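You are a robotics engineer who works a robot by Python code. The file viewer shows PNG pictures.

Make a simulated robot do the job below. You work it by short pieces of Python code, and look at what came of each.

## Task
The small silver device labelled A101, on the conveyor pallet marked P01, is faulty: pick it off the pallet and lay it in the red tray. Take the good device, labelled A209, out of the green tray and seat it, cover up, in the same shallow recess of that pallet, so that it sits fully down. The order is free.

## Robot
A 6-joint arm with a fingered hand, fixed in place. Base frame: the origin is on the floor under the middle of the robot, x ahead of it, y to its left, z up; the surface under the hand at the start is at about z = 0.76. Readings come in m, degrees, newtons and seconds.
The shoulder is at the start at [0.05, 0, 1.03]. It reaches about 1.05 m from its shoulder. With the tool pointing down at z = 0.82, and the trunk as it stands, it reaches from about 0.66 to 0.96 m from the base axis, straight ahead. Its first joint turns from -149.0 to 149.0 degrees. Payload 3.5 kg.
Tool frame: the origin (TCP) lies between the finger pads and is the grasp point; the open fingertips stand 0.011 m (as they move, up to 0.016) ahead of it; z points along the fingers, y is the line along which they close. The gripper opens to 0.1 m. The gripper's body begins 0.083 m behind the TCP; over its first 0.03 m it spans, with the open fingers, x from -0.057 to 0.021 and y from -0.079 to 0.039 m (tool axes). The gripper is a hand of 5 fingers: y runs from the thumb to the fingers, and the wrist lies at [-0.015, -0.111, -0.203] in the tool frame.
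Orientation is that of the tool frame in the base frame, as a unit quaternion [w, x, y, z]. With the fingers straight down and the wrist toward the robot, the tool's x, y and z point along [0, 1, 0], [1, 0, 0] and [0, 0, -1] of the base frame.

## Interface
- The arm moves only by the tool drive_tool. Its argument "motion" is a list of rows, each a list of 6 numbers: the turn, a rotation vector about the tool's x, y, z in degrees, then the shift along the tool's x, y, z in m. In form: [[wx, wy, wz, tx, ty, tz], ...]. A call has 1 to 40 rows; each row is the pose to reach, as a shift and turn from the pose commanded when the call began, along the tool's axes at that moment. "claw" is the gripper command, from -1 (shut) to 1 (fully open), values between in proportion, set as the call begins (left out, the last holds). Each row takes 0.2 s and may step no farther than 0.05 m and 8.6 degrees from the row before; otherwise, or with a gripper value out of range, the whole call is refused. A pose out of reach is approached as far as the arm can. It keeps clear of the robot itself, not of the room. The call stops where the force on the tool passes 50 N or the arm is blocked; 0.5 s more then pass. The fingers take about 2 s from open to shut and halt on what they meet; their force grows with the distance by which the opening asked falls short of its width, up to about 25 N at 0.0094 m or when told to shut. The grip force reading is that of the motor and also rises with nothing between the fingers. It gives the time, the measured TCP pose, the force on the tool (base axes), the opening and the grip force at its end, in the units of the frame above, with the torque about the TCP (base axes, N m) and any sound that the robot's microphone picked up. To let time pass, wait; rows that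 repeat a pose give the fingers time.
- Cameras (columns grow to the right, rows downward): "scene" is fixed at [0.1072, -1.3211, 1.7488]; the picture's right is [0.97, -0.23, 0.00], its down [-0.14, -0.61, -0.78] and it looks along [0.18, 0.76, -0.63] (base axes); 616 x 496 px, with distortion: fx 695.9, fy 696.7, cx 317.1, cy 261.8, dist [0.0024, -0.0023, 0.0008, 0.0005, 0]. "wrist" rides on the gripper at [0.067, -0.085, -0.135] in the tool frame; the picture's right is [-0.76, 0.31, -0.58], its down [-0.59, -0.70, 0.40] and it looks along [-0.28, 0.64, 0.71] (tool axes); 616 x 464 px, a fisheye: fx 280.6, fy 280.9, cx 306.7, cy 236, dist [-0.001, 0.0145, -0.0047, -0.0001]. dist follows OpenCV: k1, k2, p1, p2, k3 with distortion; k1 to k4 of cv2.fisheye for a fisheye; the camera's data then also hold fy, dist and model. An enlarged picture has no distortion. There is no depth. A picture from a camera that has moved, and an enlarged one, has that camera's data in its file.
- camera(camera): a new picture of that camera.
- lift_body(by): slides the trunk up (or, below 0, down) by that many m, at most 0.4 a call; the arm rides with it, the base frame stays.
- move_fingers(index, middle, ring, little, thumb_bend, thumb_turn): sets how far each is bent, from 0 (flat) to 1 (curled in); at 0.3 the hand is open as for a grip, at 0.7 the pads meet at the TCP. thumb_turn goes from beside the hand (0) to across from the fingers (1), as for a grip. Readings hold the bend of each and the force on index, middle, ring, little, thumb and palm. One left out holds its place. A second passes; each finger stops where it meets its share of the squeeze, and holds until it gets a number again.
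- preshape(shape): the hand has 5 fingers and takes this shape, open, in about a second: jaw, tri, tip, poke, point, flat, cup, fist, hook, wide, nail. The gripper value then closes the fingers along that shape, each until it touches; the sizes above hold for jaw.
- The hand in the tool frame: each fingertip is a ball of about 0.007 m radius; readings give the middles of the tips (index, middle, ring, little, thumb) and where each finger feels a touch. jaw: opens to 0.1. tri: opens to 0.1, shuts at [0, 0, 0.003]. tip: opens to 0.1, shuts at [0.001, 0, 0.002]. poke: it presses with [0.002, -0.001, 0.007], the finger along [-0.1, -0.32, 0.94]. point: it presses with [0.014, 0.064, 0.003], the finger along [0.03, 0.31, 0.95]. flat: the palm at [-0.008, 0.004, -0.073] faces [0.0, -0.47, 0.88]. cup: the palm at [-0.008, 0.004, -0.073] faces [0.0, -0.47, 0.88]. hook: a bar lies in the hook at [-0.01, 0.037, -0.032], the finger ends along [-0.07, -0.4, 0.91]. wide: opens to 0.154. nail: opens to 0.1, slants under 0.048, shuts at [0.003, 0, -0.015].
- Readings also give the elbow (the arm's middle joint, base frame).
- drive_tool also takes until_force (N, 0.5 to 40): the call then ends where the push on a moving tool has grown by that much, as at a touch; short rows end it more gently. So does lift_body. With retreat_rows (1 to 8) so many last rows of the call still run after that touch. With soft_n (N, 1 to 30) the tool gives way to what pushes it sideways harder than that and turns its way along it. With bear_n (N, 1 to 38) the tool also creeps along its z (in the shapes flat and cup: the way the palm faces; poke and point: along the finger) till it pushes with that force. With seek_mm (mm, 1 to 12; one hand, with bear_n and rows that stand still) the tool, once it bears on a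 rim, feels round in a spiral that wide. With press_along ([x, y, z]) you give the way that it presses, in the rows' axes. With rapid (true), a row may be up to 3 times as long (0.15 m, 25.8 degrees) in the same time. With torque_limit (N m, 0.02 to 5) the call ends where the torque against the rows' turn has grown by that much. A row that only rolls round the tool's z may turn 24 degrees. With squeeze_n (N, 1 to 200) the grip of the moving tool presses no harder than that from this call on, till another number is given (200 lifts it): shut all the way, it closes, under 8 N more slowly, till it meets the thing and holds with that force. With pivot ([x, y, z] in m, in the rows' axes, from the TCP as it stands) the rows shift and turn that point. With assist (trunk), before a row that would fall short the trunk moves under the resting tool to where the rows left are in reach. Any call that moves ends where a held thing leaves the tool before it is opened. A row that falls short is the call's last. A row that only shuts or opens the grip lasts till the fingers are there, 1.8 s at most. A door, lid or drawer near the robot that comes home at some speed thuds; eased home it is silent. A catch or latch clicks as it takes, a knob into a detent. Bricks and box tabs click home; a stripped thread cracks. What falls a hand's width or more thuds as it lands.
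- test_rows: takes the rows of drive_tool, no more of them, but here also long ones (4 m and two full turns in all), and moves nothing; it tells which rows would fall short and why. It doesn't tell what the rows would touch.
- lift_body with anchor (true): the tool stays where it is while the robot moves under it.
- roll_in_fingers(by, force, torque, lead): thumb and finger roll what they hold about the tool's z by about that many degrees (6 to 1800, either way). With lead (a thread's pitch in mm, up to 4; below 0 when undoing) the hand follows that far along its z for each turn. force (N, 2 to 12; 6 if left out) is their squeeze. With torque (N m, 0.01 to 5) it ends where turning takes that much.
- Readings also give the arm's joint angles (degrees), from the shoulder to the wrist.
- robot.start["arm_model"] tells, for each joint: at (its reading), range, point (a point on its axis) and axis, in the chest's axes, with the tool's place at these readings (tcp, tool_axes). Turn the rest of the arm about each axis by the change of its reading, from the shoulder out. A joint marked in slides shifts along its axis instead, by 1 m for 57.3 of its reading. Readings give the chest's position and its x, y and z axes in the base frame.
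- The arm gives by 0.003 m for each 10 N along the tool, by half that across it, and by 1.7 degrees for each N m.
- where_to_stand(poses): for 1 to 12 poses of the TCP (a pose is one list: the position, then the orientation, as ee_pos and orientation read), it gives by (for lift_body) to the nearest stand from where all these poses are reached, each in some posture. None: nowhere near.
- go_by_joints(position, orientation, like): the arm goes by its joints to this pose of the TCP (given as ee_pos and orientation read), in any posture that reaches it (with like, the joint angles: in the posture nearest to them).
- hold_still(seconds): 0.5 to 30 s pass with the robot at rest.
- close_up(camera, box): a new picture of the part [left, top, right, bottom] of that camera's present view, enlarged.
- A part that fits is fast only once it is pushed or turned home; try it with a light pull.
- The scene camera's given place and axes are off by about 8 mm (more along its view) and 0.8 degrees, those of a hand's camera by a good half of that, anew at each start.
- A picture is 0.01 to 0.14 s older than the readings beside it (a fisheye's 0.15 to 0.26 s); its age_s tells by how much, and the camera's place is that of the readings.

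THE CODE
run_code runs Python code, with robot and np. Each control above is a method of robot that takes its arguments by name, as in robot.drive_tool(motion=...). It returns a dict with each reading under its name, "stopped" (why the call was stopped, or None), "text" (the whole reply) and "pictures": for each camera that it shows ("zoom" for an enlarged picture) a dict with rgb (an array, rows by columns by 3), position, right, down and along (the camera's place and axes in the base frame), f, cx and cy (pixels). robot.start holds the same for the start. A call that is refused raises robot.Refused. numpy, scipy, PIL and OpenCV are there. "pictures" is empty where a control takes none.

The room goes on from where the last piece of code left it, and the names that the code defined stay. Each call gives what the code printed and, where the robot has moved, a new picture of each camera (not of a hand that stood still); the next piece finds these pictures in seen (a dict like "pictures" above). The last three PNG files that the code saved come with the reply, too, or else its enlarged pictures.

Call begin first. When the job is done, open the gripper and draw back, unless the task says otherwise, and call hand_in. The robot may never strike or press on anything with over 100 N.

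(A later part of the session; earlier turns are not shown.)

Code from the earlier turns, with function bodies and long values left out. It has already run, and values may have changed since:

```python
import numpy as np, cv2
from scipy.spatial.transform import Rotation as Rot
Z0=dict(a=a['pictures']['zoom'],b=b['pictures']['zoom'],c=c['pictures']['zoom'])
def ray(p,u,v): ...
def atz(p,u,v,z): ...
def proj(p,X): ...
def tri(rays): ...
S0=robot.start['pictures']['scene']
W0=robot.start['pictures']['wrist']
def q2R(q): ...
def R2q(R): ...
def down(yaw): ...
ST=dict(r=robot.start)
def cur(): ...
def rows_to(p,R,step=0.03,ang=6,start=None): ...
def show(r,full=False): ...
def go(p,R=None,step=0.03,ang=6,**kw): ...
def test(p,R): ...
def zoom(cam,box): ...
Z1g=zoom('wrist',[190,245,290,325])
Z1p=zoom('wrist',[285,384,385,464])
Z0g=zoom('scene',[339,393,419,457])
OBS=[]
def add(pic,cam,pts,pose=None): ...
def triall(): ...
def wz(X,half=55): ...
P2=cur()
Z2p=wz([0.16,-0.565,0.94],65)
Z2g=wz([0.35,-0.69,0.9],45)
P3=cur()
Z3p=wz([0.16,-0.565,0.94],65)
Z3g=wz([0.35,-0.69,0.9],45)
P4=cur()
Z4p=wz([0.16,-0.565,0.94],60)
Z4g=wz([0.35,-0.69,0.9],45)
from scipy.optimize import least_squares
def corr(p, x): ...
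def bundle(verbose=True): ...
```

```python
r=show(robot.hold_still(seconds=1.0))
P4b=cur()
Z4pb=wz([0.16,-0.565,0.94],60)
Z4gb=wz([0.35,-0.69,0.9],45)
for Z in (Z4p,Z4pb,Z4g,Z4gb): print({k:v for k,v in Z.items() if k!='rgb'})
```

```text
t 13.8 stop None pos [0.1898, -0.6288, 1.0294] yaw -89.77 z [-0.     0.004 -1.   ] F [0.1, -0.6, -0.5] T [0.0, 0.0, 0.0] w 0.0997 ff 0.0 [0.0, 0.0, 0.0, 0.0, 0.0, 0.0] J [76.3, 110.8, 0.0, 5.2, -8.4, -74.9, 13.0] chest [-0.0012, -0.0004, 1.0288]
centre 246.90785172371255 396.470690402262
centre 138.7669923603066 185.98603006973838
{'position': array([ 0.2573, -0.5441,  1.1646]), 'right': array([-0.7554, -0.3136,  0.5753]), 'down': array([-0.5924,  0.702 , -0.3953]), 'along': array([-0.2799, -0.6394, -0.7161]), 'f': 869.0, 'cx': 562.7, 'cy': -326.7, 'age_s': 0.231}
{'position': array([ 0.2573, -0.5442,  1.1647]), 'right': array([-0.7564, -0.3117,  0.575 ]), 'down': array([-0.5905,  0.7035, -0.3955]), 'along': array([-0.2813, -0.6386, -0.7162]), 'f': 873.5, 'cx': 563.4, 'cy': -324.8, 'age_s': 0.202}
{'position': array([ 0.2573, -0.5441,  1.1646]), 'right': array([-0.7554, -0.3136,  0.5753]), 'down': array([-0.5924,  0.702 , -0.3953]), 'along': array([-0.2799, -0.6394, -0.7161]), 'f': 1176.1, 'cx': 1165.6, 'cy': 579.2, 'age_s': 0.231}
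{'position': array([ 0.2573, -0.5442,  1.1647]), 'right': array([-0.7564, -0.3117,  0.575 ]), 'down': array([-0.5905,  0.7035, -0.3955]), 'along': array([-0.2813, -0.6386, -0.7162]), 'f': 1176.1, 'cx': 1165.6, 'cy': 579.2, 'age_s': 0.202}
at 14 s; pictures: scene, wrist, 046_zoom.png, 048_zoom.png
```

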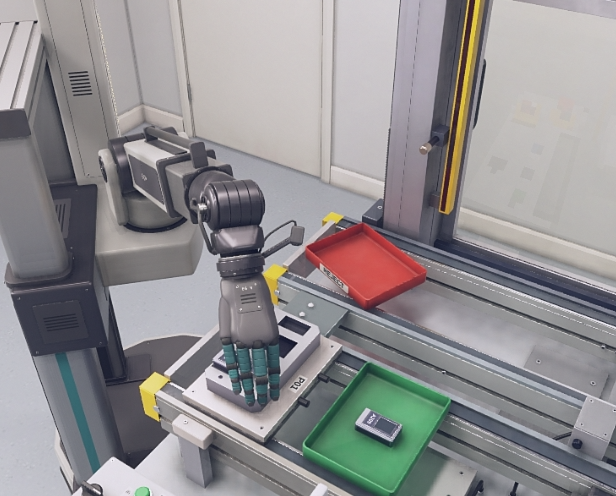

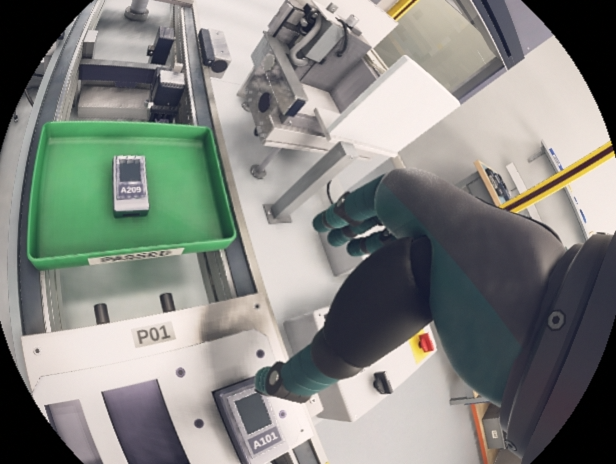

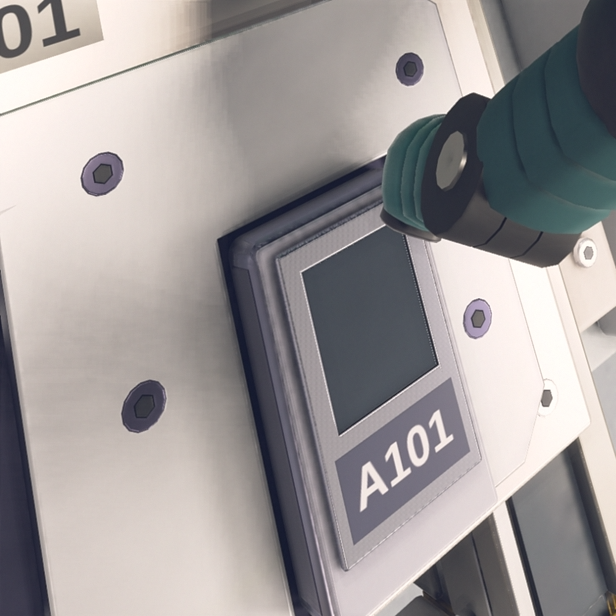

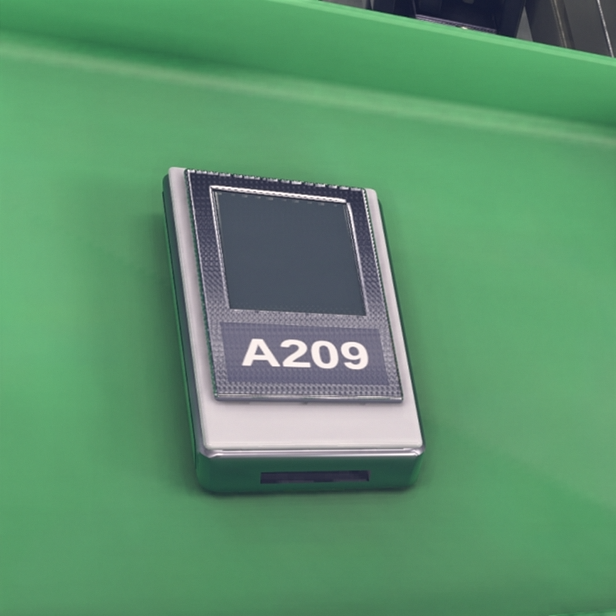

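```python
OBS[:]=[o for o in OBS if o[4]=='s']
add(Z4pb,'w',dict(aTL=(301,271),aBR=(438,365),aBL=(338,436),s1=(144,406),s2=(102,174),s3=(477.5,318.5),s4=(409.5,68.5),rTL=(217,240)),P4b)
add(Z4gb,'w',dict(gTL=(210,186),gTR=(349,200),gBR=(369,317),gBL=(227,310)),P4b)
def settle(s=0.8): 
    r=robot.hold_still(seconds=s); return show(r)
go([0.17,-0.56,1.04],down(-135),step=0.025,ang=5); settle()
P5=cur()
Z5p=wz([0.16,-0.565,0.955],65)
Z5g=wz([0.36,-0.69,0.915],45)
```

```text
t 16.1 stop None pos [0.1695, -0.5603, 1.0396] yaw -135.03 z [ 0.0029 -0.0034 -1.    ] F [0.2, 0.2, -0.5] T [0.02, -0.02, 0.02] w 0.0997 ff 0.0 [0.0, 0.0, 0.0, 0.0, 0.1, 0.1] J [68.1, 112.8, 0.0, 3.9, -33.8, -95.1, 58.6] chest [-0.0011, -0.0002, 1.0288]
t 16.9 stop None pos [0.1695, -0.5606, 1.0395] yaw -135.03 z [ 0.0018 -0.0008 -1.    ] F [0.8, 0.0, 0.4] T [0.0, 0.0, -0.01] w 0.0997 ff 0.1 [0.0, 0.0, 0.1, 0.1, 0.0, 0.0] J [68.1, 112.8, 0.0, 4.0, -33.7, -95.2, 58.4] chest [-0.0011, -0.0003, 1.0288]
centre 255.87741070996927 305.80997331235716
centre 25.703529261382698 213.29179221427484
at 17 s; pictures: scene, wrist, 053_zoom.png, 055_zoom.png
```

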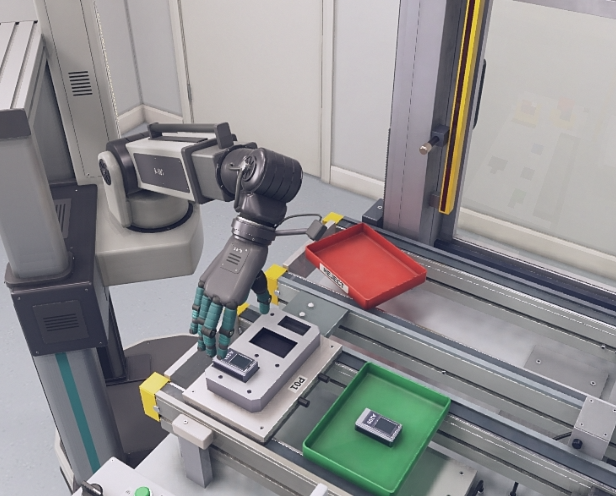

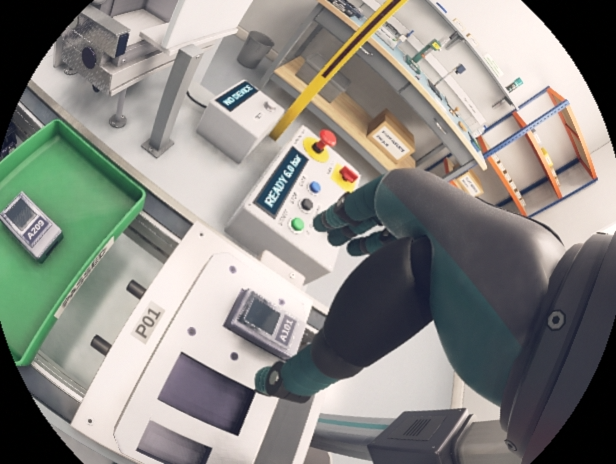

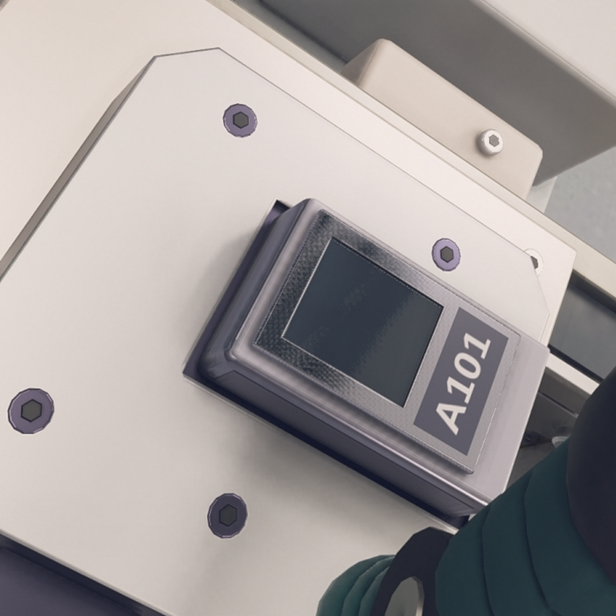

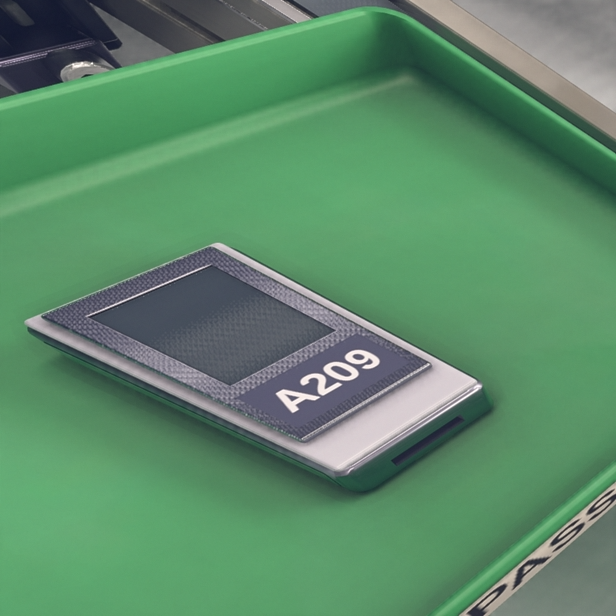

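```python
go([0.33,-0.6,1.08],down(-90),step=0.025,ang=5); settle()
P6=cur()
Z6p=wz([0.165,-0.565,0.955],45)
Z6g=wz([0.36,-0.69,0.915],45)
```

```text
t 19.3 stop None pos [0.3322, -0.6001, 1.0784] yaw -90.11 z [-0.002 -0.004 -1.   ] F [0.5, -0.3, -0.3] T [-0.04, -0.01, 0.03] w 0.0997 ff 0.0 [0.1, 0.0, 0.0, 0.1, 0.1, 0.1] J [61.2, 114.3, 0.0, 7.5, -17.3, -81.2, 26.4] chest [-0.0009, -0.0003, 1.0288]
t 20.1 stop None pos [0.3324, -0.5999, 1.0781] yaw -90.11 z [-0.002 -0.002 -1.   ] F [-1.1, 0.1, -0.4] T [-0.02, -0.03, 0.02] w 0.0997 ff 0.0 [0.0, 0.0, 0.0, 0.0, 0.0, 0.0] J [61.2, 114.3, 0.0, 7.5, -17.3, -81.2, 26.4] chest [-0.0009, -0.0003, 1.0288]
centre 342.535542244663 410.75244257832986
centre 232.8131420371235 250.13964169027503
at 20 s; pictures: scene, wrist, 060_zoom.png, 062_zoom.png
```

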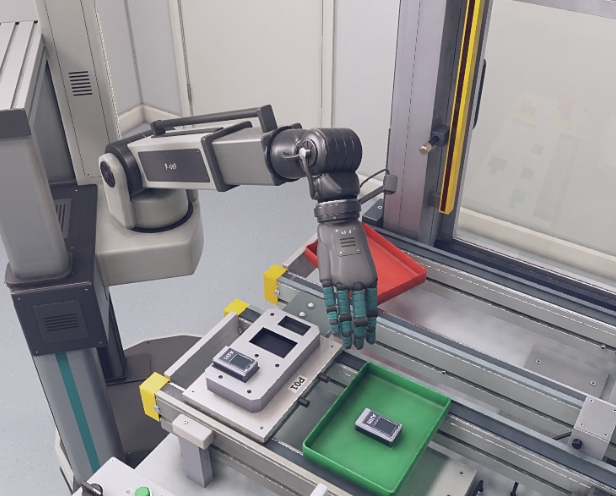

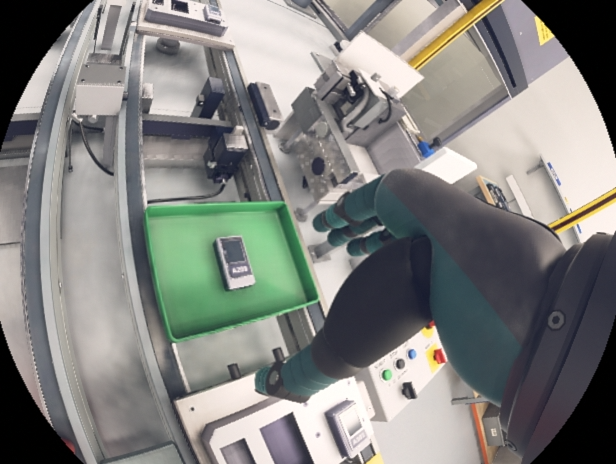

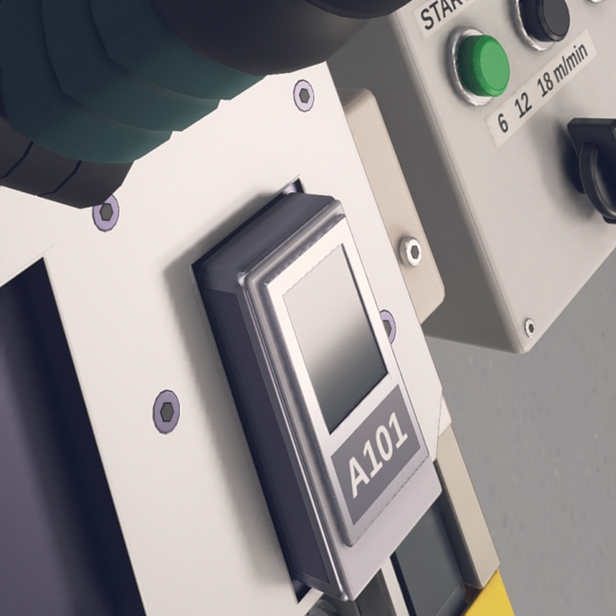

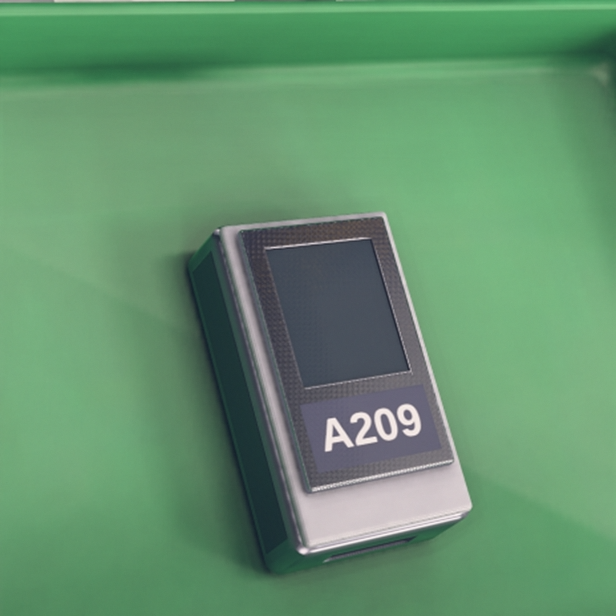

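```python
add(Z5p,'w',dict(aTL=(282,338),aTR=(332,237),aBR=(443,307),aBL=(403,407),s1=(227.5,516),s2=(31,411),s3=(446,254.5),s4=(240,120),rTL=(182,374),rTR=(277,200)),P5)
add(Z5g,'w',dict(gTL=(86,316),gTR=(213,264),gBR=(335,329),gBL=(229,386)),P5)
add(Z6p,'w',dict(aTL=(283,292),aTR=(342,243),aBR=(388,374),aBL=(330,433),s1=(166.5,412),s2=(106,212),s4=(303.5,96),rTL=(192,265),rTR=(298,177)),P6)
add(Z6g,'w',dict(gTL=(264,248),gTR=(371,238),gBR=(411,371),gBL=(305,388)),P6)
go([0.345,-0.675,1.0],down(-135),step=0.025,ang=5); settle()
P7=cur()
Z7g=wz([0.355,-0.685,0.915],60)
```

```text
t 22.3 stop None pos [0.3441, -0.6754, 1.0004] yaw -135.28 z [-0.0037  0.0015 -1.    ] F [0.4, -0.2, -0.3] T [0.02, 0.01, 0.01] w 0.0997 ff 0.2 [0.0, 0.0, 0.1, 0.0, 0.1, 0.1] J [58.1, 104.1, 0.0, 13.3, -36.2, -93.8, 71.2] chest [-0.0007, -0.0006, 1.0288]
t 23.1 stop None pos [0.344, -0.6755, 1.0007] yaw -135.18 z [-0.0008 -0.0018 -1.    ] F [0.1, -0.1, -0.2] T [0.03, 0.02, 0.01] w 0.0997 ff 0.0 [0.1, 0.1, 0.0, 0.1, 0.1, 0.0] J [58.1, 104.1, 0.0, 13.2, -36.1, -93.6, 71.2] chest [-0.0008, -0.0005, 1.0288]
centre 233.5571049902107 306.2077931025613
at 23 s; pictures: scene, wrist, 067_zoom.png
```

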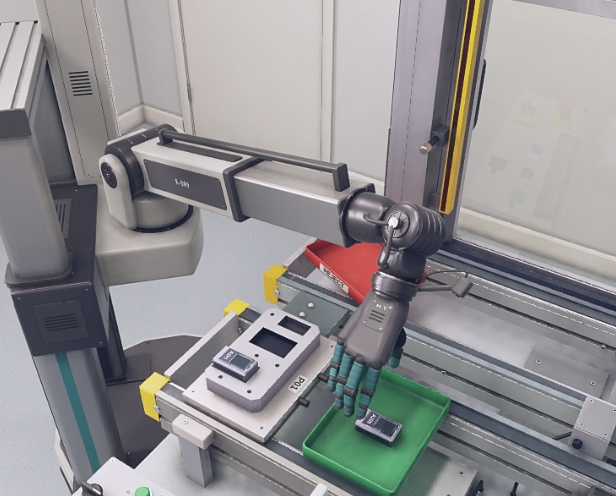

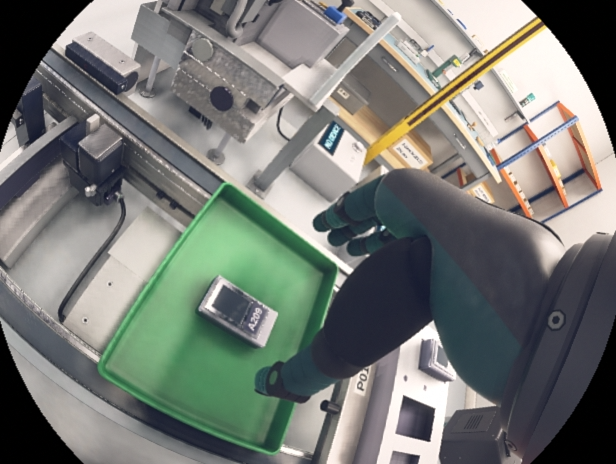

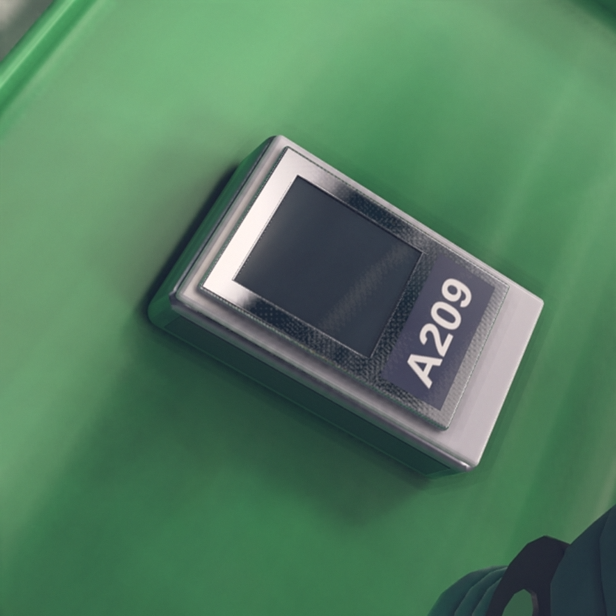

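```python
add(Z7g,'w',dict(gTL=(233,280),gTR=(298,175),gBR=(421,251),gBL=(370,357)),P7)
CW,CS,PT=bundle()
def cw(p): return corr(p,CW)
def cs(p): return corr(p,CS)
def frame(pre):
    TL,TR,BR,BL=[PT[pre+k] for k in ('TL','TR','BR','BL')]
    c=(TL+TR+BR+BL)/4; u=(TL+TR-BL-BR)/2; v=(TR+BR-TL-BL)/2
    print(pre,'c',c,'len',np.linalg.norm(u),np.linalg.norm(v),'yaw u',np.degrees(np.arctan2(u[1],u[0])),'yaw v',np.degrees(np.arctan2(v[1],v[0])))
    return c
ca=frame('a');cg=frame('g')
zn=np.mean([PT[k][2] for k in ('s1','s2','s3','s4','rTL','rTR')]); print('nest z',zn)
print('rBR',atz(cs(Z0['c']),85,281,zn),'rTL',atz(cs(Z0['c']),464,292,zn),'rTR',atz(cs(Z0['c']),350,412,zn))
for nm,rs in dict(TL=[(cw(Z7g),170,298),(cw(Z6g),217,228),(cs(Z0g),486,247)],TR=[(cw(Z7g),277,134),(cw(Z6g),386,212),(cs(Z0g),405,377)],BR=[(cw(Z7g),545,301),(cw(Z6g),473,510),(cs(Z0g),124,234)],BL=[(cw(Z7g),473,470),(cw(Z6g),300,553),(cs(Z0g),211,117)]).items():
    print(nm,tri([ray(*a) for a in rs]))
print('bottom TR',tri([ray(cs(Z0g),400,425),(lambda X:(X,np.array([0,0,1.])))(tri([ray(cw(Z7g),277,134),ray(cs(Z0g),405,377)])[0])]))
```

```text
rms px 0.7661482984723762 max 2.191250066245402
wrist [0.1719 0.1126 0.5708] [ 0.9848 -0.1855  1.8776] sd [0.1587 0.1222 0.1333] [2.1826 1.6398 2.6626]
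scene [ 0.9943 -0.0266 -0.4654] [-0.2317 -5.4683  2.541 ]
views [[-0.0458  0.0348 -0.0389  0.3357  0.2187 -0.0833]
 [ 0.0156 -0.0064  0.0002 -0.1483 -0.1372  0.1243]
 [ 0.0636 -0.0535  0.0491 -0.3508 -0.2163  0.1136]
 [-0.0295  0.0277  0.0025  0.1689  0.1338 -0.1441]]
gBL [ 0.3569 -0.6696  0.9264] [0.5956 0.5903 3.7288]
gTL [ 0.3765 -0.6889  0.9266] [0.6139 0.6104 3.7316]
gTR [ 0.3609 -0.7042  0.9266] [0.6158 0.6093 3.7262]
gBR [ 0.3417 -0.685   0.9264] [0.5965 0.5885 3.7239]
aBL [ 0.1616 -0.5377  0.9723] [0.6614 0.6074 3.7811]
aTL [ 0.1811 -0.5571  0.9723] [0.6145 0.5832 3.7588]
aTR [ 0.1657 -0.5719  0.9719] [0.633  0.5951 3.7484]
aBR [ 0.1465 -0.5527  0.9722] [0.6718 0.6134 3.7672]
s1 [ 0.1916 -0.5307  0.9544] [0.6247 0.5968 3.8121]
s2 [ 0.2198 -0.5589  0.9545] [0.5732 0.5653 3.7754]
s3 [ 0.1304 -0.5639  0.9543] [0.6805 0.6412 3.7769]
s4 [ 0.1691 -0.6026  0.9542] [0.6066 0.5948 3.7394]
rTL [ 0.1933 -0.5571  0.9543] [0.6002 0.5809 3.7801]
rTR [ 0.1662 -0.5845  0.9543] [0.6216 0.6001 3.7566]
a c [ 0.1637 -0.5549  0.9722] len 0.027322870510377024 0.021316114088230025 yaw u -44.928568463705254 yaw v -135.6743910414464
g c [ 0.359  -0.6869  0.9265] len 0.027316321604053787 0.021746917704344188 yaw u -44.8460668359623 yaw v -135.23987102610286
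nest z 0.9543284235572104
rBR [ 0.1187 -0.5377  0.9543] rTL [ 0.1934 -0.5573  0.9543] rTR [ 0.1663 -0.5846  0.9543]
TL (array([ 0.3852, -0.6889,  0.9234]), [np.float64(0.0009616347501993841), np.float64(0.0007046738552759287), np.float64(0.00045295503844425787)])
TR (array([ 0.3606, -0.7136,  0.9222]), [np.float64(0.0004891781504817195), np.float64(0.00067845188082919), np.float64(0.00023345898367137802)])
BR (array([ 0.3171, -0.6697,  0.9228]), [np.float64(0.0003286446910775156), np.float64(0.0006844502386123958), np.float64(0.0004189443769265359)])
BL (array([ 0.3416, -0.6451,  0.9223]), [np.float64(0.0007697443411799228), np.float64(0.0010164614679294456), np.float64(0.0006618912898291962)])
bottom TR (array([ 0.361 , -0.7135,  0.9075]), [np.float64(9.102789415494425e-06), np.float64(9.102789415552919e-06)])
at 23 s; pictures: none, as the robot has not moved
```

```python
r=show(robot.preshape(shape='tri')); print(r['fingertips'])
Zr=[[0,0,0,0,0,0]]
for cl in (0.4,0.1,-0.1,-0.3,-0.4,0.1):
    r=robot.drive_tool(motion=Zr*3,claw=cl); ST['r']=r
    print(cl,r['grip_width'],r['bend'],r['fingertips'])
settle()
```

```text
t 24.0 stop None pos [0.344, -0.6755, 1.0007] yaw -135.18 z [-0.0008 -0.0018 -1.    ] F [1.0, 0.7, 0.9] T [0.01, -0.01, -0.02] w 0.0999 ff 0.0 [0.0, 0.0, 0.1, 0.0, 0.1, 0.0] J [58.1, 104.1, 0.0, 13.2, -36.1, -93.6, 71.2] chest [-0.0008, -0.0005, 1.0288]
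[[0.0088, 0.0549, 0.0007], [-0.0092, 0.0571, 0.0042], [-0.0241, -0.0161, -0.0351], [-0.0346, -0.0126, -0.0404], [-0.0002, -0.058, 0.0027]]
0.4 0.0685 [0.43, 0.42, 0.93, 0.96, 0.42, 0.99] [[0.0092, 0.0418, 0.0043], [-0.0099, 0.0417, 0.0039], [-0.0241, -0.0166, -0.0415], [-0.0337, -0.0166, -0.0492], [-0.0003, -0.0435, 0.0029]]
0.1 0.0545 [0.48, 0.48, 0.94, 0.96, 0.49, 1.0] [[0.0091, 0.0349, 0.0044], [-0.009, 0.0339, 0.0035], [-0.0241, -0.0166, -0.0415], [-0.0341, -0.0156, -0.0485], [-0.0001, -0.0351, 0.0033]]
-0.1 0.0451 [0.52, 0.52, 0.93, 0.96, 0.52, 1.0] [[0.0093, 0.0287, 0.0049], [-0.009, 0.0301, 0.0043], [-0.024, -0.0165, -0.041], [-0.0341, -0.0156, -0.0485], [-0.0003, -0.0302, 0.0016]]
-0.3 0.0347 [0.57, 0.56, 0.94, 0.96, 0.56, 1.0] [[0.0088, 0.0236, 0.0045], [-0.0087, 0.0251, 0.0029], [-0.0242, -0.0173, -0.0414], [-0.0341, -0.0156, -0.0485], [-0.0004, -0.0252, 0.0033]]
-0.4 0.0294 [0.59, 0.58, 0.94, 0.96, 0.59, 1.0] [[0.0087, 0.0218, 0.0039], [-0.0094, 0.0211, 0.0033], [-0.0242, -0.0173, -0.0414], [-0.0341, -0.0156, -0.0485], [0.0003, -0.023, 0.0027]]
0.1 0.0539 [0.48, 0.48, 0.94, 0.96, 0.48, 1.0] [[0.0094, 0.0339, 0.0035], [-0.0095, 0.0352, 0.004], [-0.0242, -0.0173, -0.0414], [-0.0341, -0.0156, -0.0485], [-0.0002, -0.035, 0.0029]]
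t 33.2 stop None pos [0.344, -0.6756, 1.0007] yaw -135.18 z [-0.0008 -0.0018 -1.    ] F [-0.2, -0.3, 0.8] T [-0.01, 0.01, 0.04] w 0.0539 ff 0.0 [0.0, 0.0, 0.1, 0.0, 0.0, 0.0] J [58.1, 104.1, 0.0, 13.2, -36.1, -93.6, 71.2] chest [-0.0008, -0.0005, 1.0288]
at 33 s; pictures: scene, wrist
```

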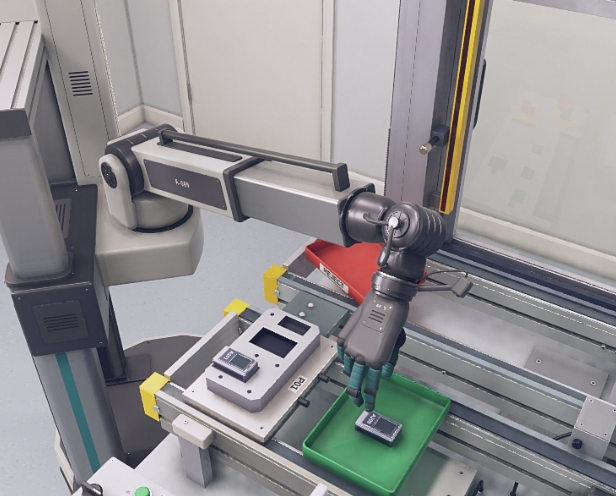

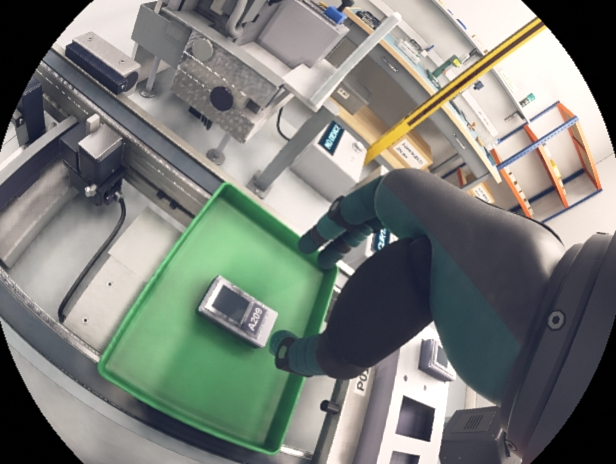

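```python
# green rim height from two cameras, then red tray corners
W7=cw(seen['wrist']); Sb=cs(Z0['b'])
print('green rim',tri([ray(W7,100,368),ray(Sb,531,186)]),tri([ray(W7,223,182),ray(Sb,345,491)]))
Sc=cs(S0)
for z in (0.93,):
    print([atz(Sc,u,v,z) for u,v in [(305,246),(363,223),(427,269),(367,302)]])
print('red corners',tri([ray(Sc,427,269),ray(cw(W0),144,376)]),tri([ray(Sc,363,223),ray(cw(W0),20,348)]))
print('knob',tri([ray(Sc,425,150),ray(cw(W0),66,318)]))
print('curtain bottom',tri([ray(Sc,444,213),ray(cw(W0),98,280)]))
def goto(p,R,n=2,tol=0.0004,**kw):
    go(p,R,**kw); r=robot.hold_still(seconds=0.5); ST['r']=r
    for i in range(n):
        p0,R0=cur()
        if np.linalg.norm(p0-p)<tol and (R0.inv()*R).magnitude()<np.radians(0.2): break
        ST['r']=robot.drive_tool(motion=rows_to(p,R)); ST['r']=robot.hold_still(seconds=0.5)
    return show(ST['r'])
go([0.344,-0.6756,1.04],down(-135))
RC=np.array([0.1559,-0.5473])
goto(np.r_[RC,1.005],down(-135),step=0.02)
P8=cur()
Z8p=wz([0.16,-0.555,0.96],75)
Z8s=zoom('scene',[190,305,290,385])
```

```text
green rim (array([ 0.4688, -0.6631,  0.9338]), [np.float64(0.00017648074736765354), np.float64(0.000176480747367788)]) (array([ 0.3349, -0.8002,  0.9272]), [np.float64(0.0019275536047129052), np.float64(0.001927553604712971)])
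[array([ 0.3343, -0.2282,  0.93  ]), array([ 0.4686, -0.1752,  0.93  ]), array([ 0.546 , -0.3494,  0.93  ]), array([ 0.4081, -0.4169,  0.93  ])]
red corners (array([ 0.5458, -0.3529,  0.9326]), [np.float64(0.001263211945172027), np.float64(0.0012632119451722913)]) (array([ 0.4685, -0.1775,  0.9312]), [np.float64(0.0006093970974985234), np.float64(0.0006093970974985555)])
knob (array([ 0.5501, -0.2649,  1.1391]), [np.float64(4.471868917353365e-05), np.float64(4.471868917332962e-05)])
curtain bottom (array([ 0.6211, -0.229 ,  0.9685]), [np.float64(0.00047668340941751616), np.float64(0.00047668340941760425)])
t 34.1 stop None pos [0.3422, -0.6741, 1.0407] yaw -134.67 z [ 0.0008  0.0018 -1.    ] F [0.1, -0.3, -0.5] T [-0.03, -0.03, 0.0] w 0.0539 ff 0.1 [0.1, 0.1, 0.0, 0.0, 0.1, 0.1] J [58.3, 107.3, 0.0, 13.7, -36.0, -95.8, 68.8] chest [-0.0008, -0.0005, 1.0288]
t 37.0 stop None pos [0.1578, -0.5499, 1.0052] yaw -135.18 z [-0.0008 -0.0018 -1.    ] F [-0.2, -0.5, -0.1] T [-0.03, 0.01, 0.01] w 0.0539 ff 0.0 [0.0, 0.1, 0.1, 0.0, 0.0, 0.0] J [68.8, 110.0, 0.0, 2.5, -33.7, -92.6, 59.5] chest [-0.0012, -0.0002, 1.0288]
t 39.7 stop None pos [0.1551, -0.5482, 1.0052] yaw -134.67 z [ 0.0055 -0.0023 -1.    ] F [-0.4, 0.1, -0.1] T [-0.01, 0.0, 0.0] w 0.0539 ff 0.0 [0.1, 0.1, 0.1, 0.0, 0.0, 0.0] J [69.2, 110.1, 0.0, 2.4, -33.0, -92.2, 59.0] chest [-0.0012, -0.0002, 1.0288]
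centre 264.1993842175316 296.577416119653
at 40 s; pictures: scene, wrist, 086_zoom.png, 087_zoom.png
```

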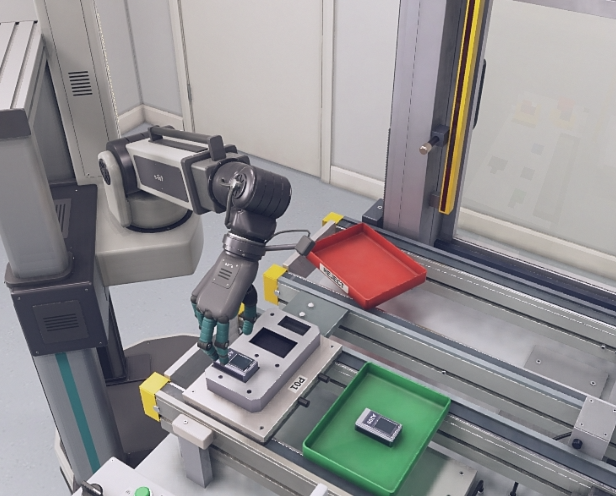

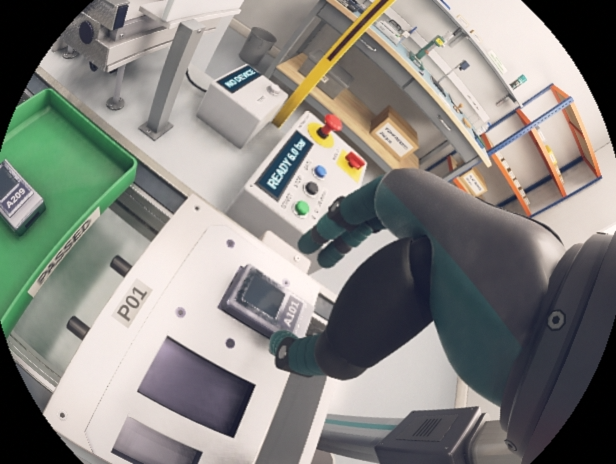

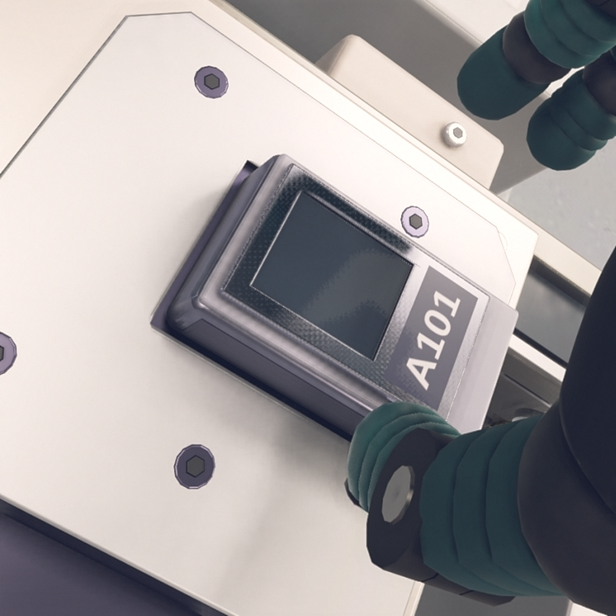

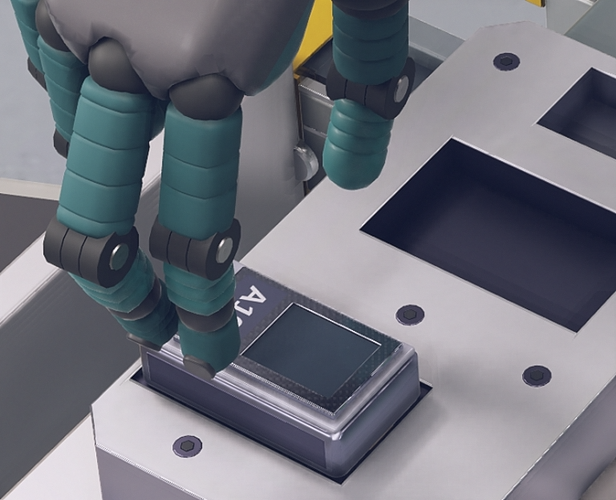

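```python
add(Z8p,'w',dict(aTL=(249,285),aTR=(302,191),aBR=(415,265),aBL=(374,361),s1=(194.5,466.5),s3=(415,221),s4=(211,82),rTL=(150,323),rTR=(248,160)),P8)
r=go(np.r_[RC,0.982],down(-135),step=0.006,until_force=4)
r=settle(0.5)
r=show(robot.drive_tool(motion=[[0,0,0,0,0,0.002*i] for i in range(1,13)],until_force=2.0),True)
r=settle(0.6)
Z9s=zoom('scene',[190,315,290,395])
Z9p=wz([0.16,-0.555,0.96],85)
```

```text
t 41.1 stop None pos [0.1569, -0.5443, 0.9829] yaw -135.18 z [-0.0011  0.0026 -1.    ] F [-0.8, 0.9, 0.3] T [-0.02, 0.01, 0.02] w 0.0539 ff 0.0 [0.0, 0.0, 0.1, 0.0, 0.0, 0.1] J [68.8, 107.6, 0.0, 1.9, -33.5, -90.8, 60.8] chest [-0.0012, -0.0002, 1.0288]
t 41.6 stop None pos [0.1559, -0.5473, 0.9818] yaw -135.18 z [ 0.0008  0.0018 -1.    ] F [0.0, 0.4, 0.2] T [-0.01, -0.01, -0.04] w 0.0539 ff 0.0 [0.0, 0.0, 0.0, 0.1, 0.1, 0.0] J [68.8, 107.6, 0.0, 2.0, -33.5, -90.7, 60.8] chest [-0.0012, -0.0002, 1.0288]
t 44.3 stop stopped in row 11: the force on the tool changed by as much as was asked; the commanded pose now lies on the row's line, as far along as the tool got pos [0.1588, -0.5469, 0.9632] yaw -135.18 z [ 0.0008  0.0018 -1.    ] F [0.3, -0.5, 0.8] T [0.03, -0.04, -0.03] w 0.0551 ff 0.1 [0.0, 0.0, 0.0, 0.0, 1.0, 0.1] J [68.9, 105.6, 0.0, 1.7, -33.4, -89.1, 61.8] chest [-0.0012, -0.0002, 1.0288]
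time: 44.3
ee_pos: [0.1588, -0.5469, 0.9632]
orientation: [-0.001, 0.923, -0.384, 0.0]
force: [0.3, -0.5, 0.8]
torque: [0.03, -0.04, -0.03]
grip_width: 0.0551
finger_force: 0.1
shape: tri
bend: [0.48, 0.48, 0.94, 0.96, 0.47, 1.0]
finger forces: [0.0, 0.0, 0.0, 0.0, 1.0, 0.1]
fingertips: [[0.0094, 0.0339, 0.0035], [-0.0095, 0.0352, 0.004], [-0.0242, -0.0173, -0.0414], [-0.0341, -0.0156, -0.0485], [-0.0002, -0.035, 0.0029]]
touch: [-, -, -, -, [0.0044, -0.0381, 0.0126]]
joint angles: [68.9, 105.6, 0.0, 1.7, -33.4, -89.1, 61.8]
elbow: [0.1939, -0.3652, 1.1406]
joints allow a turn about the tool's z of: [40.0, -20.0]
trunk travel left (down, up): [-0.525, 0.185]
chest position: [-0.0012, -0.0002, 1.0288]
chest axes: [[1.0, 0.0, 0.0016], [0.0, 1.0, 0.0004], [-0.0016, -0.0004, 1.0]]
stopped in row 11: the force on the tool changed by as much as was asked; the commanded pose now lies on the row's line, as far along as the tool got
t 44.9 stop None pos [0.1588, -0.5469, 0.9632] yaw -135.18 z [ 0.0008  0.0018 -1.    ] F [-0.1, -0.9, 1.3] T [0.01, 0.0, 0.0] w 0.055 ff 0.0 [0.0, 0.0, 0.1, 0.0, 1.0, 0.0] J [68.9, 105.6, 0.0, 1.7, -33.5, -89.0, 61.9] chest [-0.0012, -0.0002, 1.0288]
centre 293.9424053833426 280.04649845034226
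at 45 s; pictures: scene, wrist, 093_zoom.png, 095_zoom.png
```

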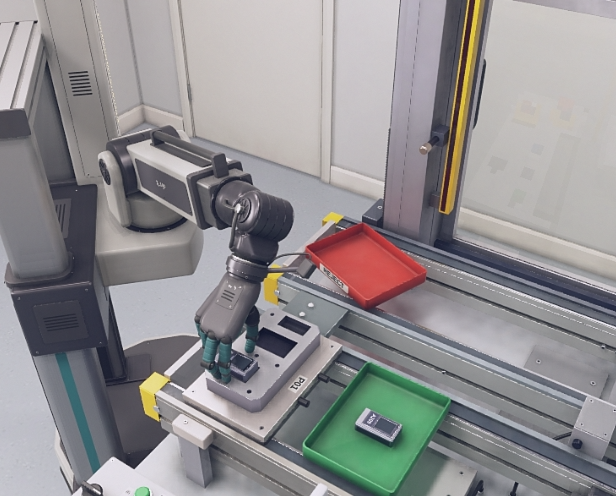

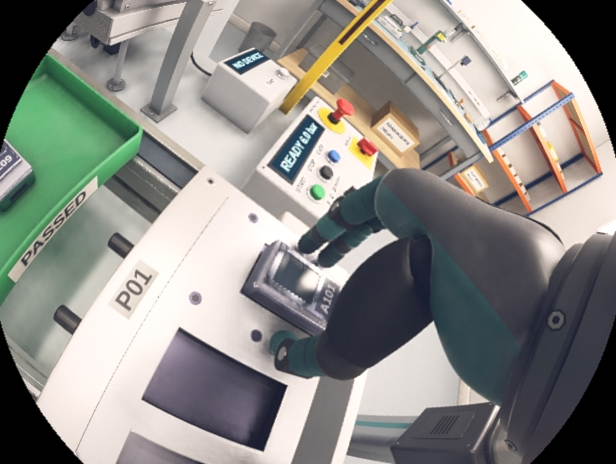

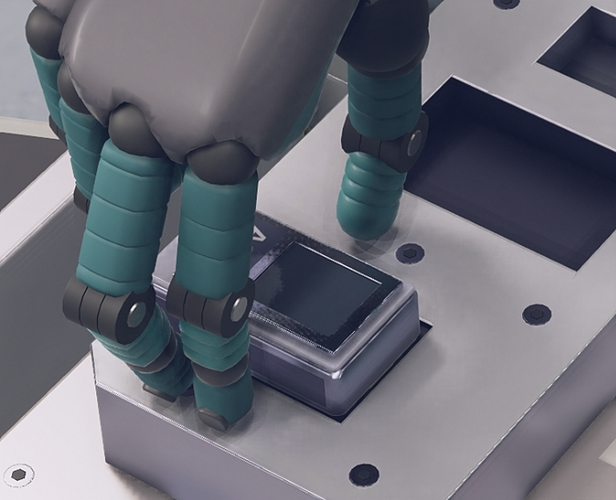

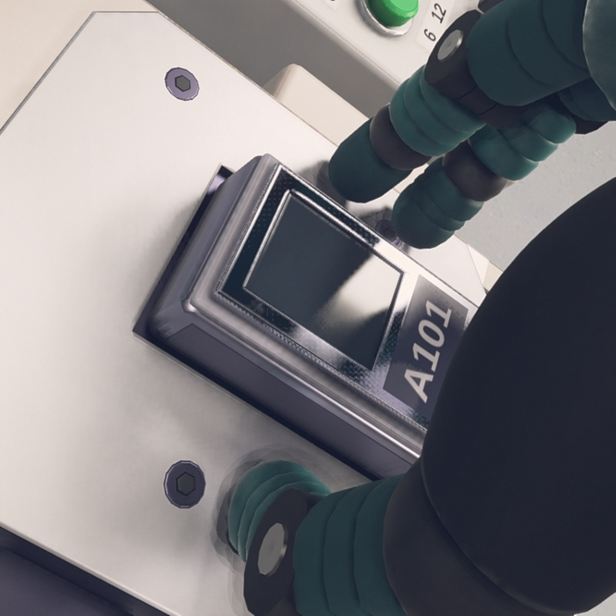

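```python
add(Z9p,'w',dict(aTL=(243,288),aTR=(288,191),aBR=(405,272),aBL=(373,369),s1=(184.5,483.5),s4=(182,83.5),rTL=(132,331),rTR=(221,164)),cur())
go([0.1564,-0.5473,0.9652],down(-135)); settle(0.5)
```

```text
t 45.6 stop None pos [0.1548, -0.5468, 0.9652] yaw -135.18 z [ 0.0008  0.0018 -1.    ] F [-0.7, -0.4, -0.3] T [0.02, 0.0, 0.01] w 0.0549 ff 0.1 [0.1, 0.0, 0.0, 0.0, 0.0, 0.0] J [69.1, 105.8, 0.0, 1.7, -33.4, -89.1, 61.6] chest [-0.0012, -0.0002, 1.0288]
t 46.1 stop None pos [0.1549, -0.5463, 0.9647] yaw -134.77 z [ 0.0026  0.0011 -1.    ] F [0.0, 0.7, 0.3] T [0.0, -0.02, -0.03] w 0.0555 ff 0.1 [0.1, 0.0, 0.0, 0.1, 0.1, 0.0] J [69.1, 105.8, 0.0, 1.6, -33.2, -88.8, 61.1] chest [-0.0012, -0.0002, 1.0288]
at 46 s; pictures: scene, wrist
```

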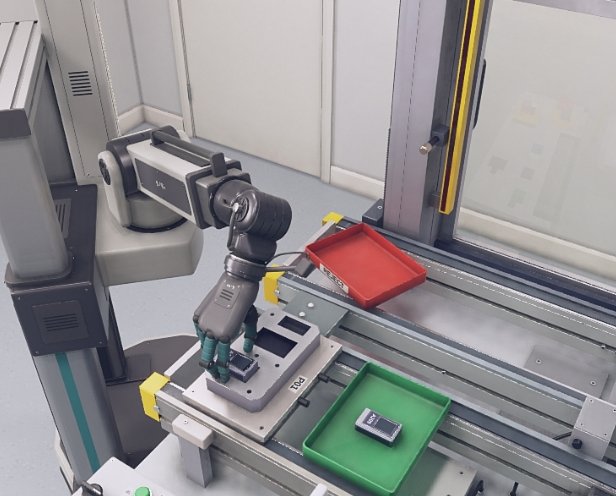

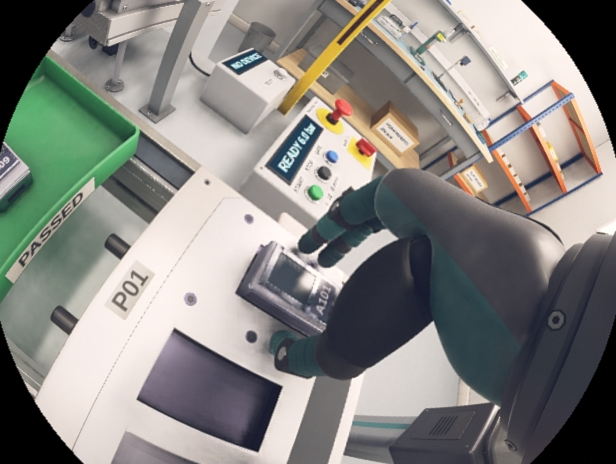

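```python
r=show(robot.drive_tool(motion=Zr*3,claw=-1,squeeze_n=9),True)
r=settle(0.8); print(r['fingertips'],r.get('touch'))
PG=cur()
Z10s=zoom('scene',[190,315,290,395])
Z10p=wz([0.16,-0.555,0.96],85)
```

```text
t 48.6 stop None pos [0.1547, -0.5469, 0.9649] yaw -134.77 z [ 0.0026  0.0011 -1.    ] F [-1.1, -0.7, 0.5] T [-0.05, 0.03, 0.04] w 0.0301 ff 8.9 [3.9, 5.3, 0.1, 0.0, 7.2, 0.0] J [69.2, 105.8, 0.0, 1.6, -33.3, -88.7, 61.1] chest [-0.0013, -0.0004, 1.0288]
time: 48.6
ee_pos: [0.1547, -0.5469, 0.9649]
orientation: [-0.001, 0.925, -0.381, 0.001]
force: [-1.1, -0.7, 0.5]
mean force: [-0.61, -0.68, 0.02]
torque: [-0.05, 0.03, 0.04]
grip_width: 0.0301
finger_force: 8.9
shape: tri
bend: [0.59, 0.59, 1.0, 1.0, 0.56, 1.0]
finger forces: [3.9, 5.3, 0.1, 0.0, 7.2, 0.0]
fingertips: [[0.0088, 0.0205, 0.0039], [-0.0092, 0.0211, 0.0041], [-0.0235, -0.0195, -0.0511], [-0.0308, -0.018, -0.0597], [0.0001, -0.0249, 0.0023]]
touch: [[0.0096, 0.0156, 0.0037], [-0.0088, 0.016, 0.0033], -, -, [-0.0006, -0.0193, 0.003]]
joint angles: [69.2, 105.8, 0.0, 1.6, -33.3, -88.7, 61.1]
elbow: [0.192, -0.3676, 1.1408]
joints allow a turn about the tool's z of: [40.0, -10.0]
trunk travel left (down, up): [-0.525, 0.185]
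chest position: [-0.0013, -0.0004, 1.0288]
chest axes: [[1.0, 0.0, 0.0017], [0.0, 1.0, 0.0006], [-0.0017, -0.0006, 1.0]]
t 49.4 stop None pos [0.1547, -0.5469, 0.9649] yaw -134.77 z [ 0.0026  0.0011 -1.    ] F [0.1, -2.0, 0.5] T [-0.01, 0.02, 0.02] w 0.0301 ff 8.9 [3.9, 5.3, 0.0, 0.0, 7.1, 0.1] J [69.2, 105.8, 0.0, 1.6, -33.3, -88.7, 61.1] chest [-0.0013, -0.0004, 1.0288]
[[0.0088, 0.0205, 0.0039], [-0.0092, 0.0211, 0.0041], [-0.0235, -0.02, -0.0549], [-0.0314, -0.0161, -0.0621], [0.0001, -0.0249, 0.0023]] [[0.0093, 0.0157, 0.0041], [-0.0088, 0.0154, 0.0038], None, None, [0.0008, -0.0199, 0.0028]]
centre 289.4852200779298 280.62309306078424
at 49 s; pictures: scene, wrist, 102_zoom.png, 104_zoom.png
```

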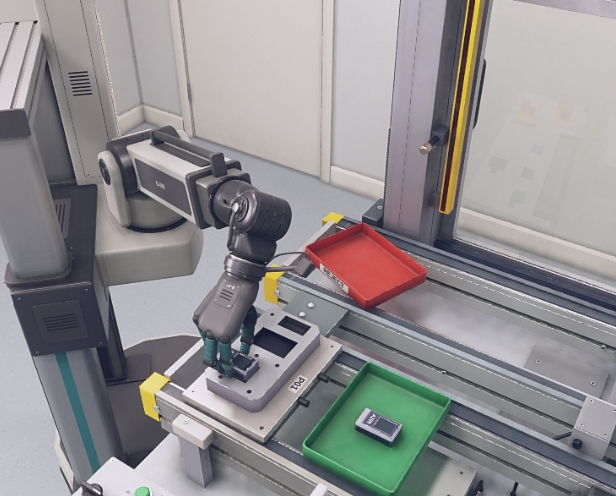

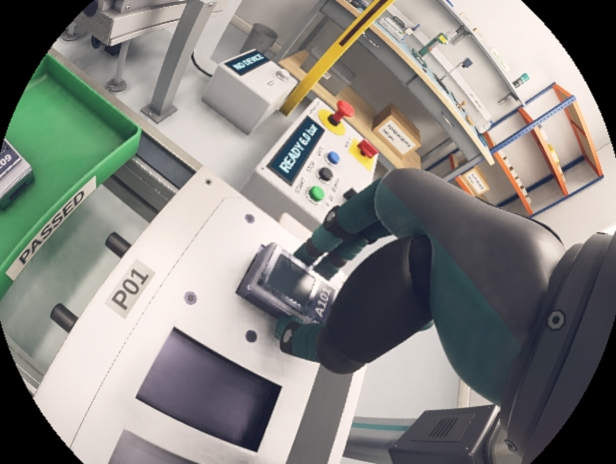

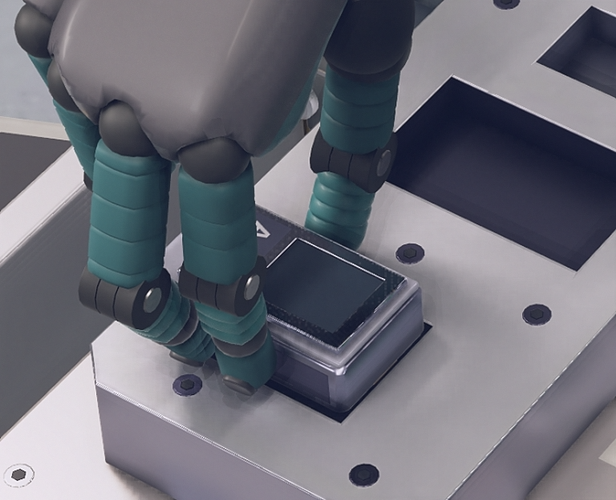

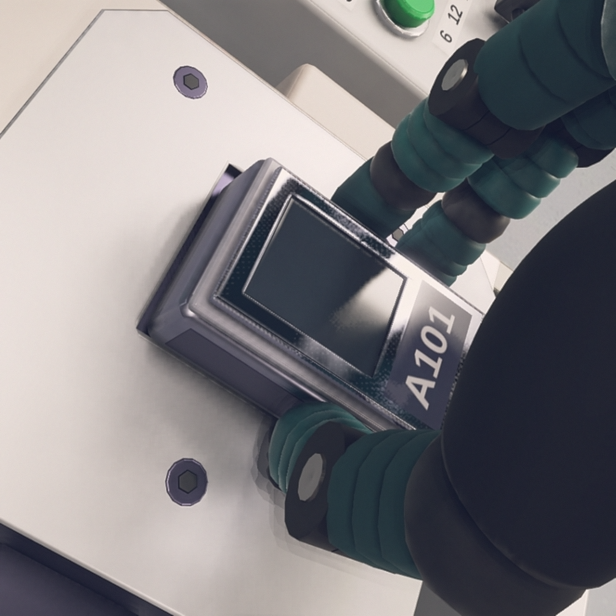

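```python
r=show(robot.drive_tool(motion=[[0,0,0,0,0,-z] for z in (0.002,0.004,0.006,0.009,0.013,0.018,0.024,0.03)],until_force=8))
r=settle(0.8); print(r['fingertips'],r.get('touch'))
P11=cur()
Z11s=zoom('scene',[190,315,290,395])
Z11p=wz([0.16,-0.555,0.975],85)
```

```text
t 51.5 stop None pos [0.1554, -0.5459, 0.9957] yaw -134.77 z [ 0.0026  0.0011 -1.    ] F [-0.1, 0.4, -0.9] T [-0.01, 0.01, 0.02] w 0.0296 ff 9.4 [3.7, 4.7, 0.0, 0.1, 8.4, 0.0] J [69.1, 109.1, 0.0, 2.1, -33.2, -91.6, 59.3] chest [-0.0012, -0.0003, 1.0288]
t 52.3 stop None pos [0.1554, -0.5459, 0.9956] yaw -134.77 z [ 0.0026  0.0011 -1.    ] F [-0.1, 0.0, -0.2] T [-0.02, 0.05, -0.03] w 0.0296 ff 9.3 [3.6, 4.8, 0.0, 0.0, 8.4, 0.0] J [69.1, 109.1, 0.0, 2.1, -33.2, -91.6, 59.4] chest [-0.0012, -0.0003, 1.0288]
[[0.0083, 0.0206, 0.0041], [-0.0089, 0.02, 0.0037], [-0.0235, -0.02, -0.0549], [-0.0314, -0.0161, -0.0621], [0.0008, -0.0261, 0.0036]] [[0.0093, 0.0159, 0.0042], [-0.0092, 0.015, 0.0039], None, None, [-0.0001, -0.0198, 0.0029]]
centre 277.49932292521817 285.72502338852485
at 52 s; pictures: scene, wrist, 108_zoom.png, 110_zoom.png
```

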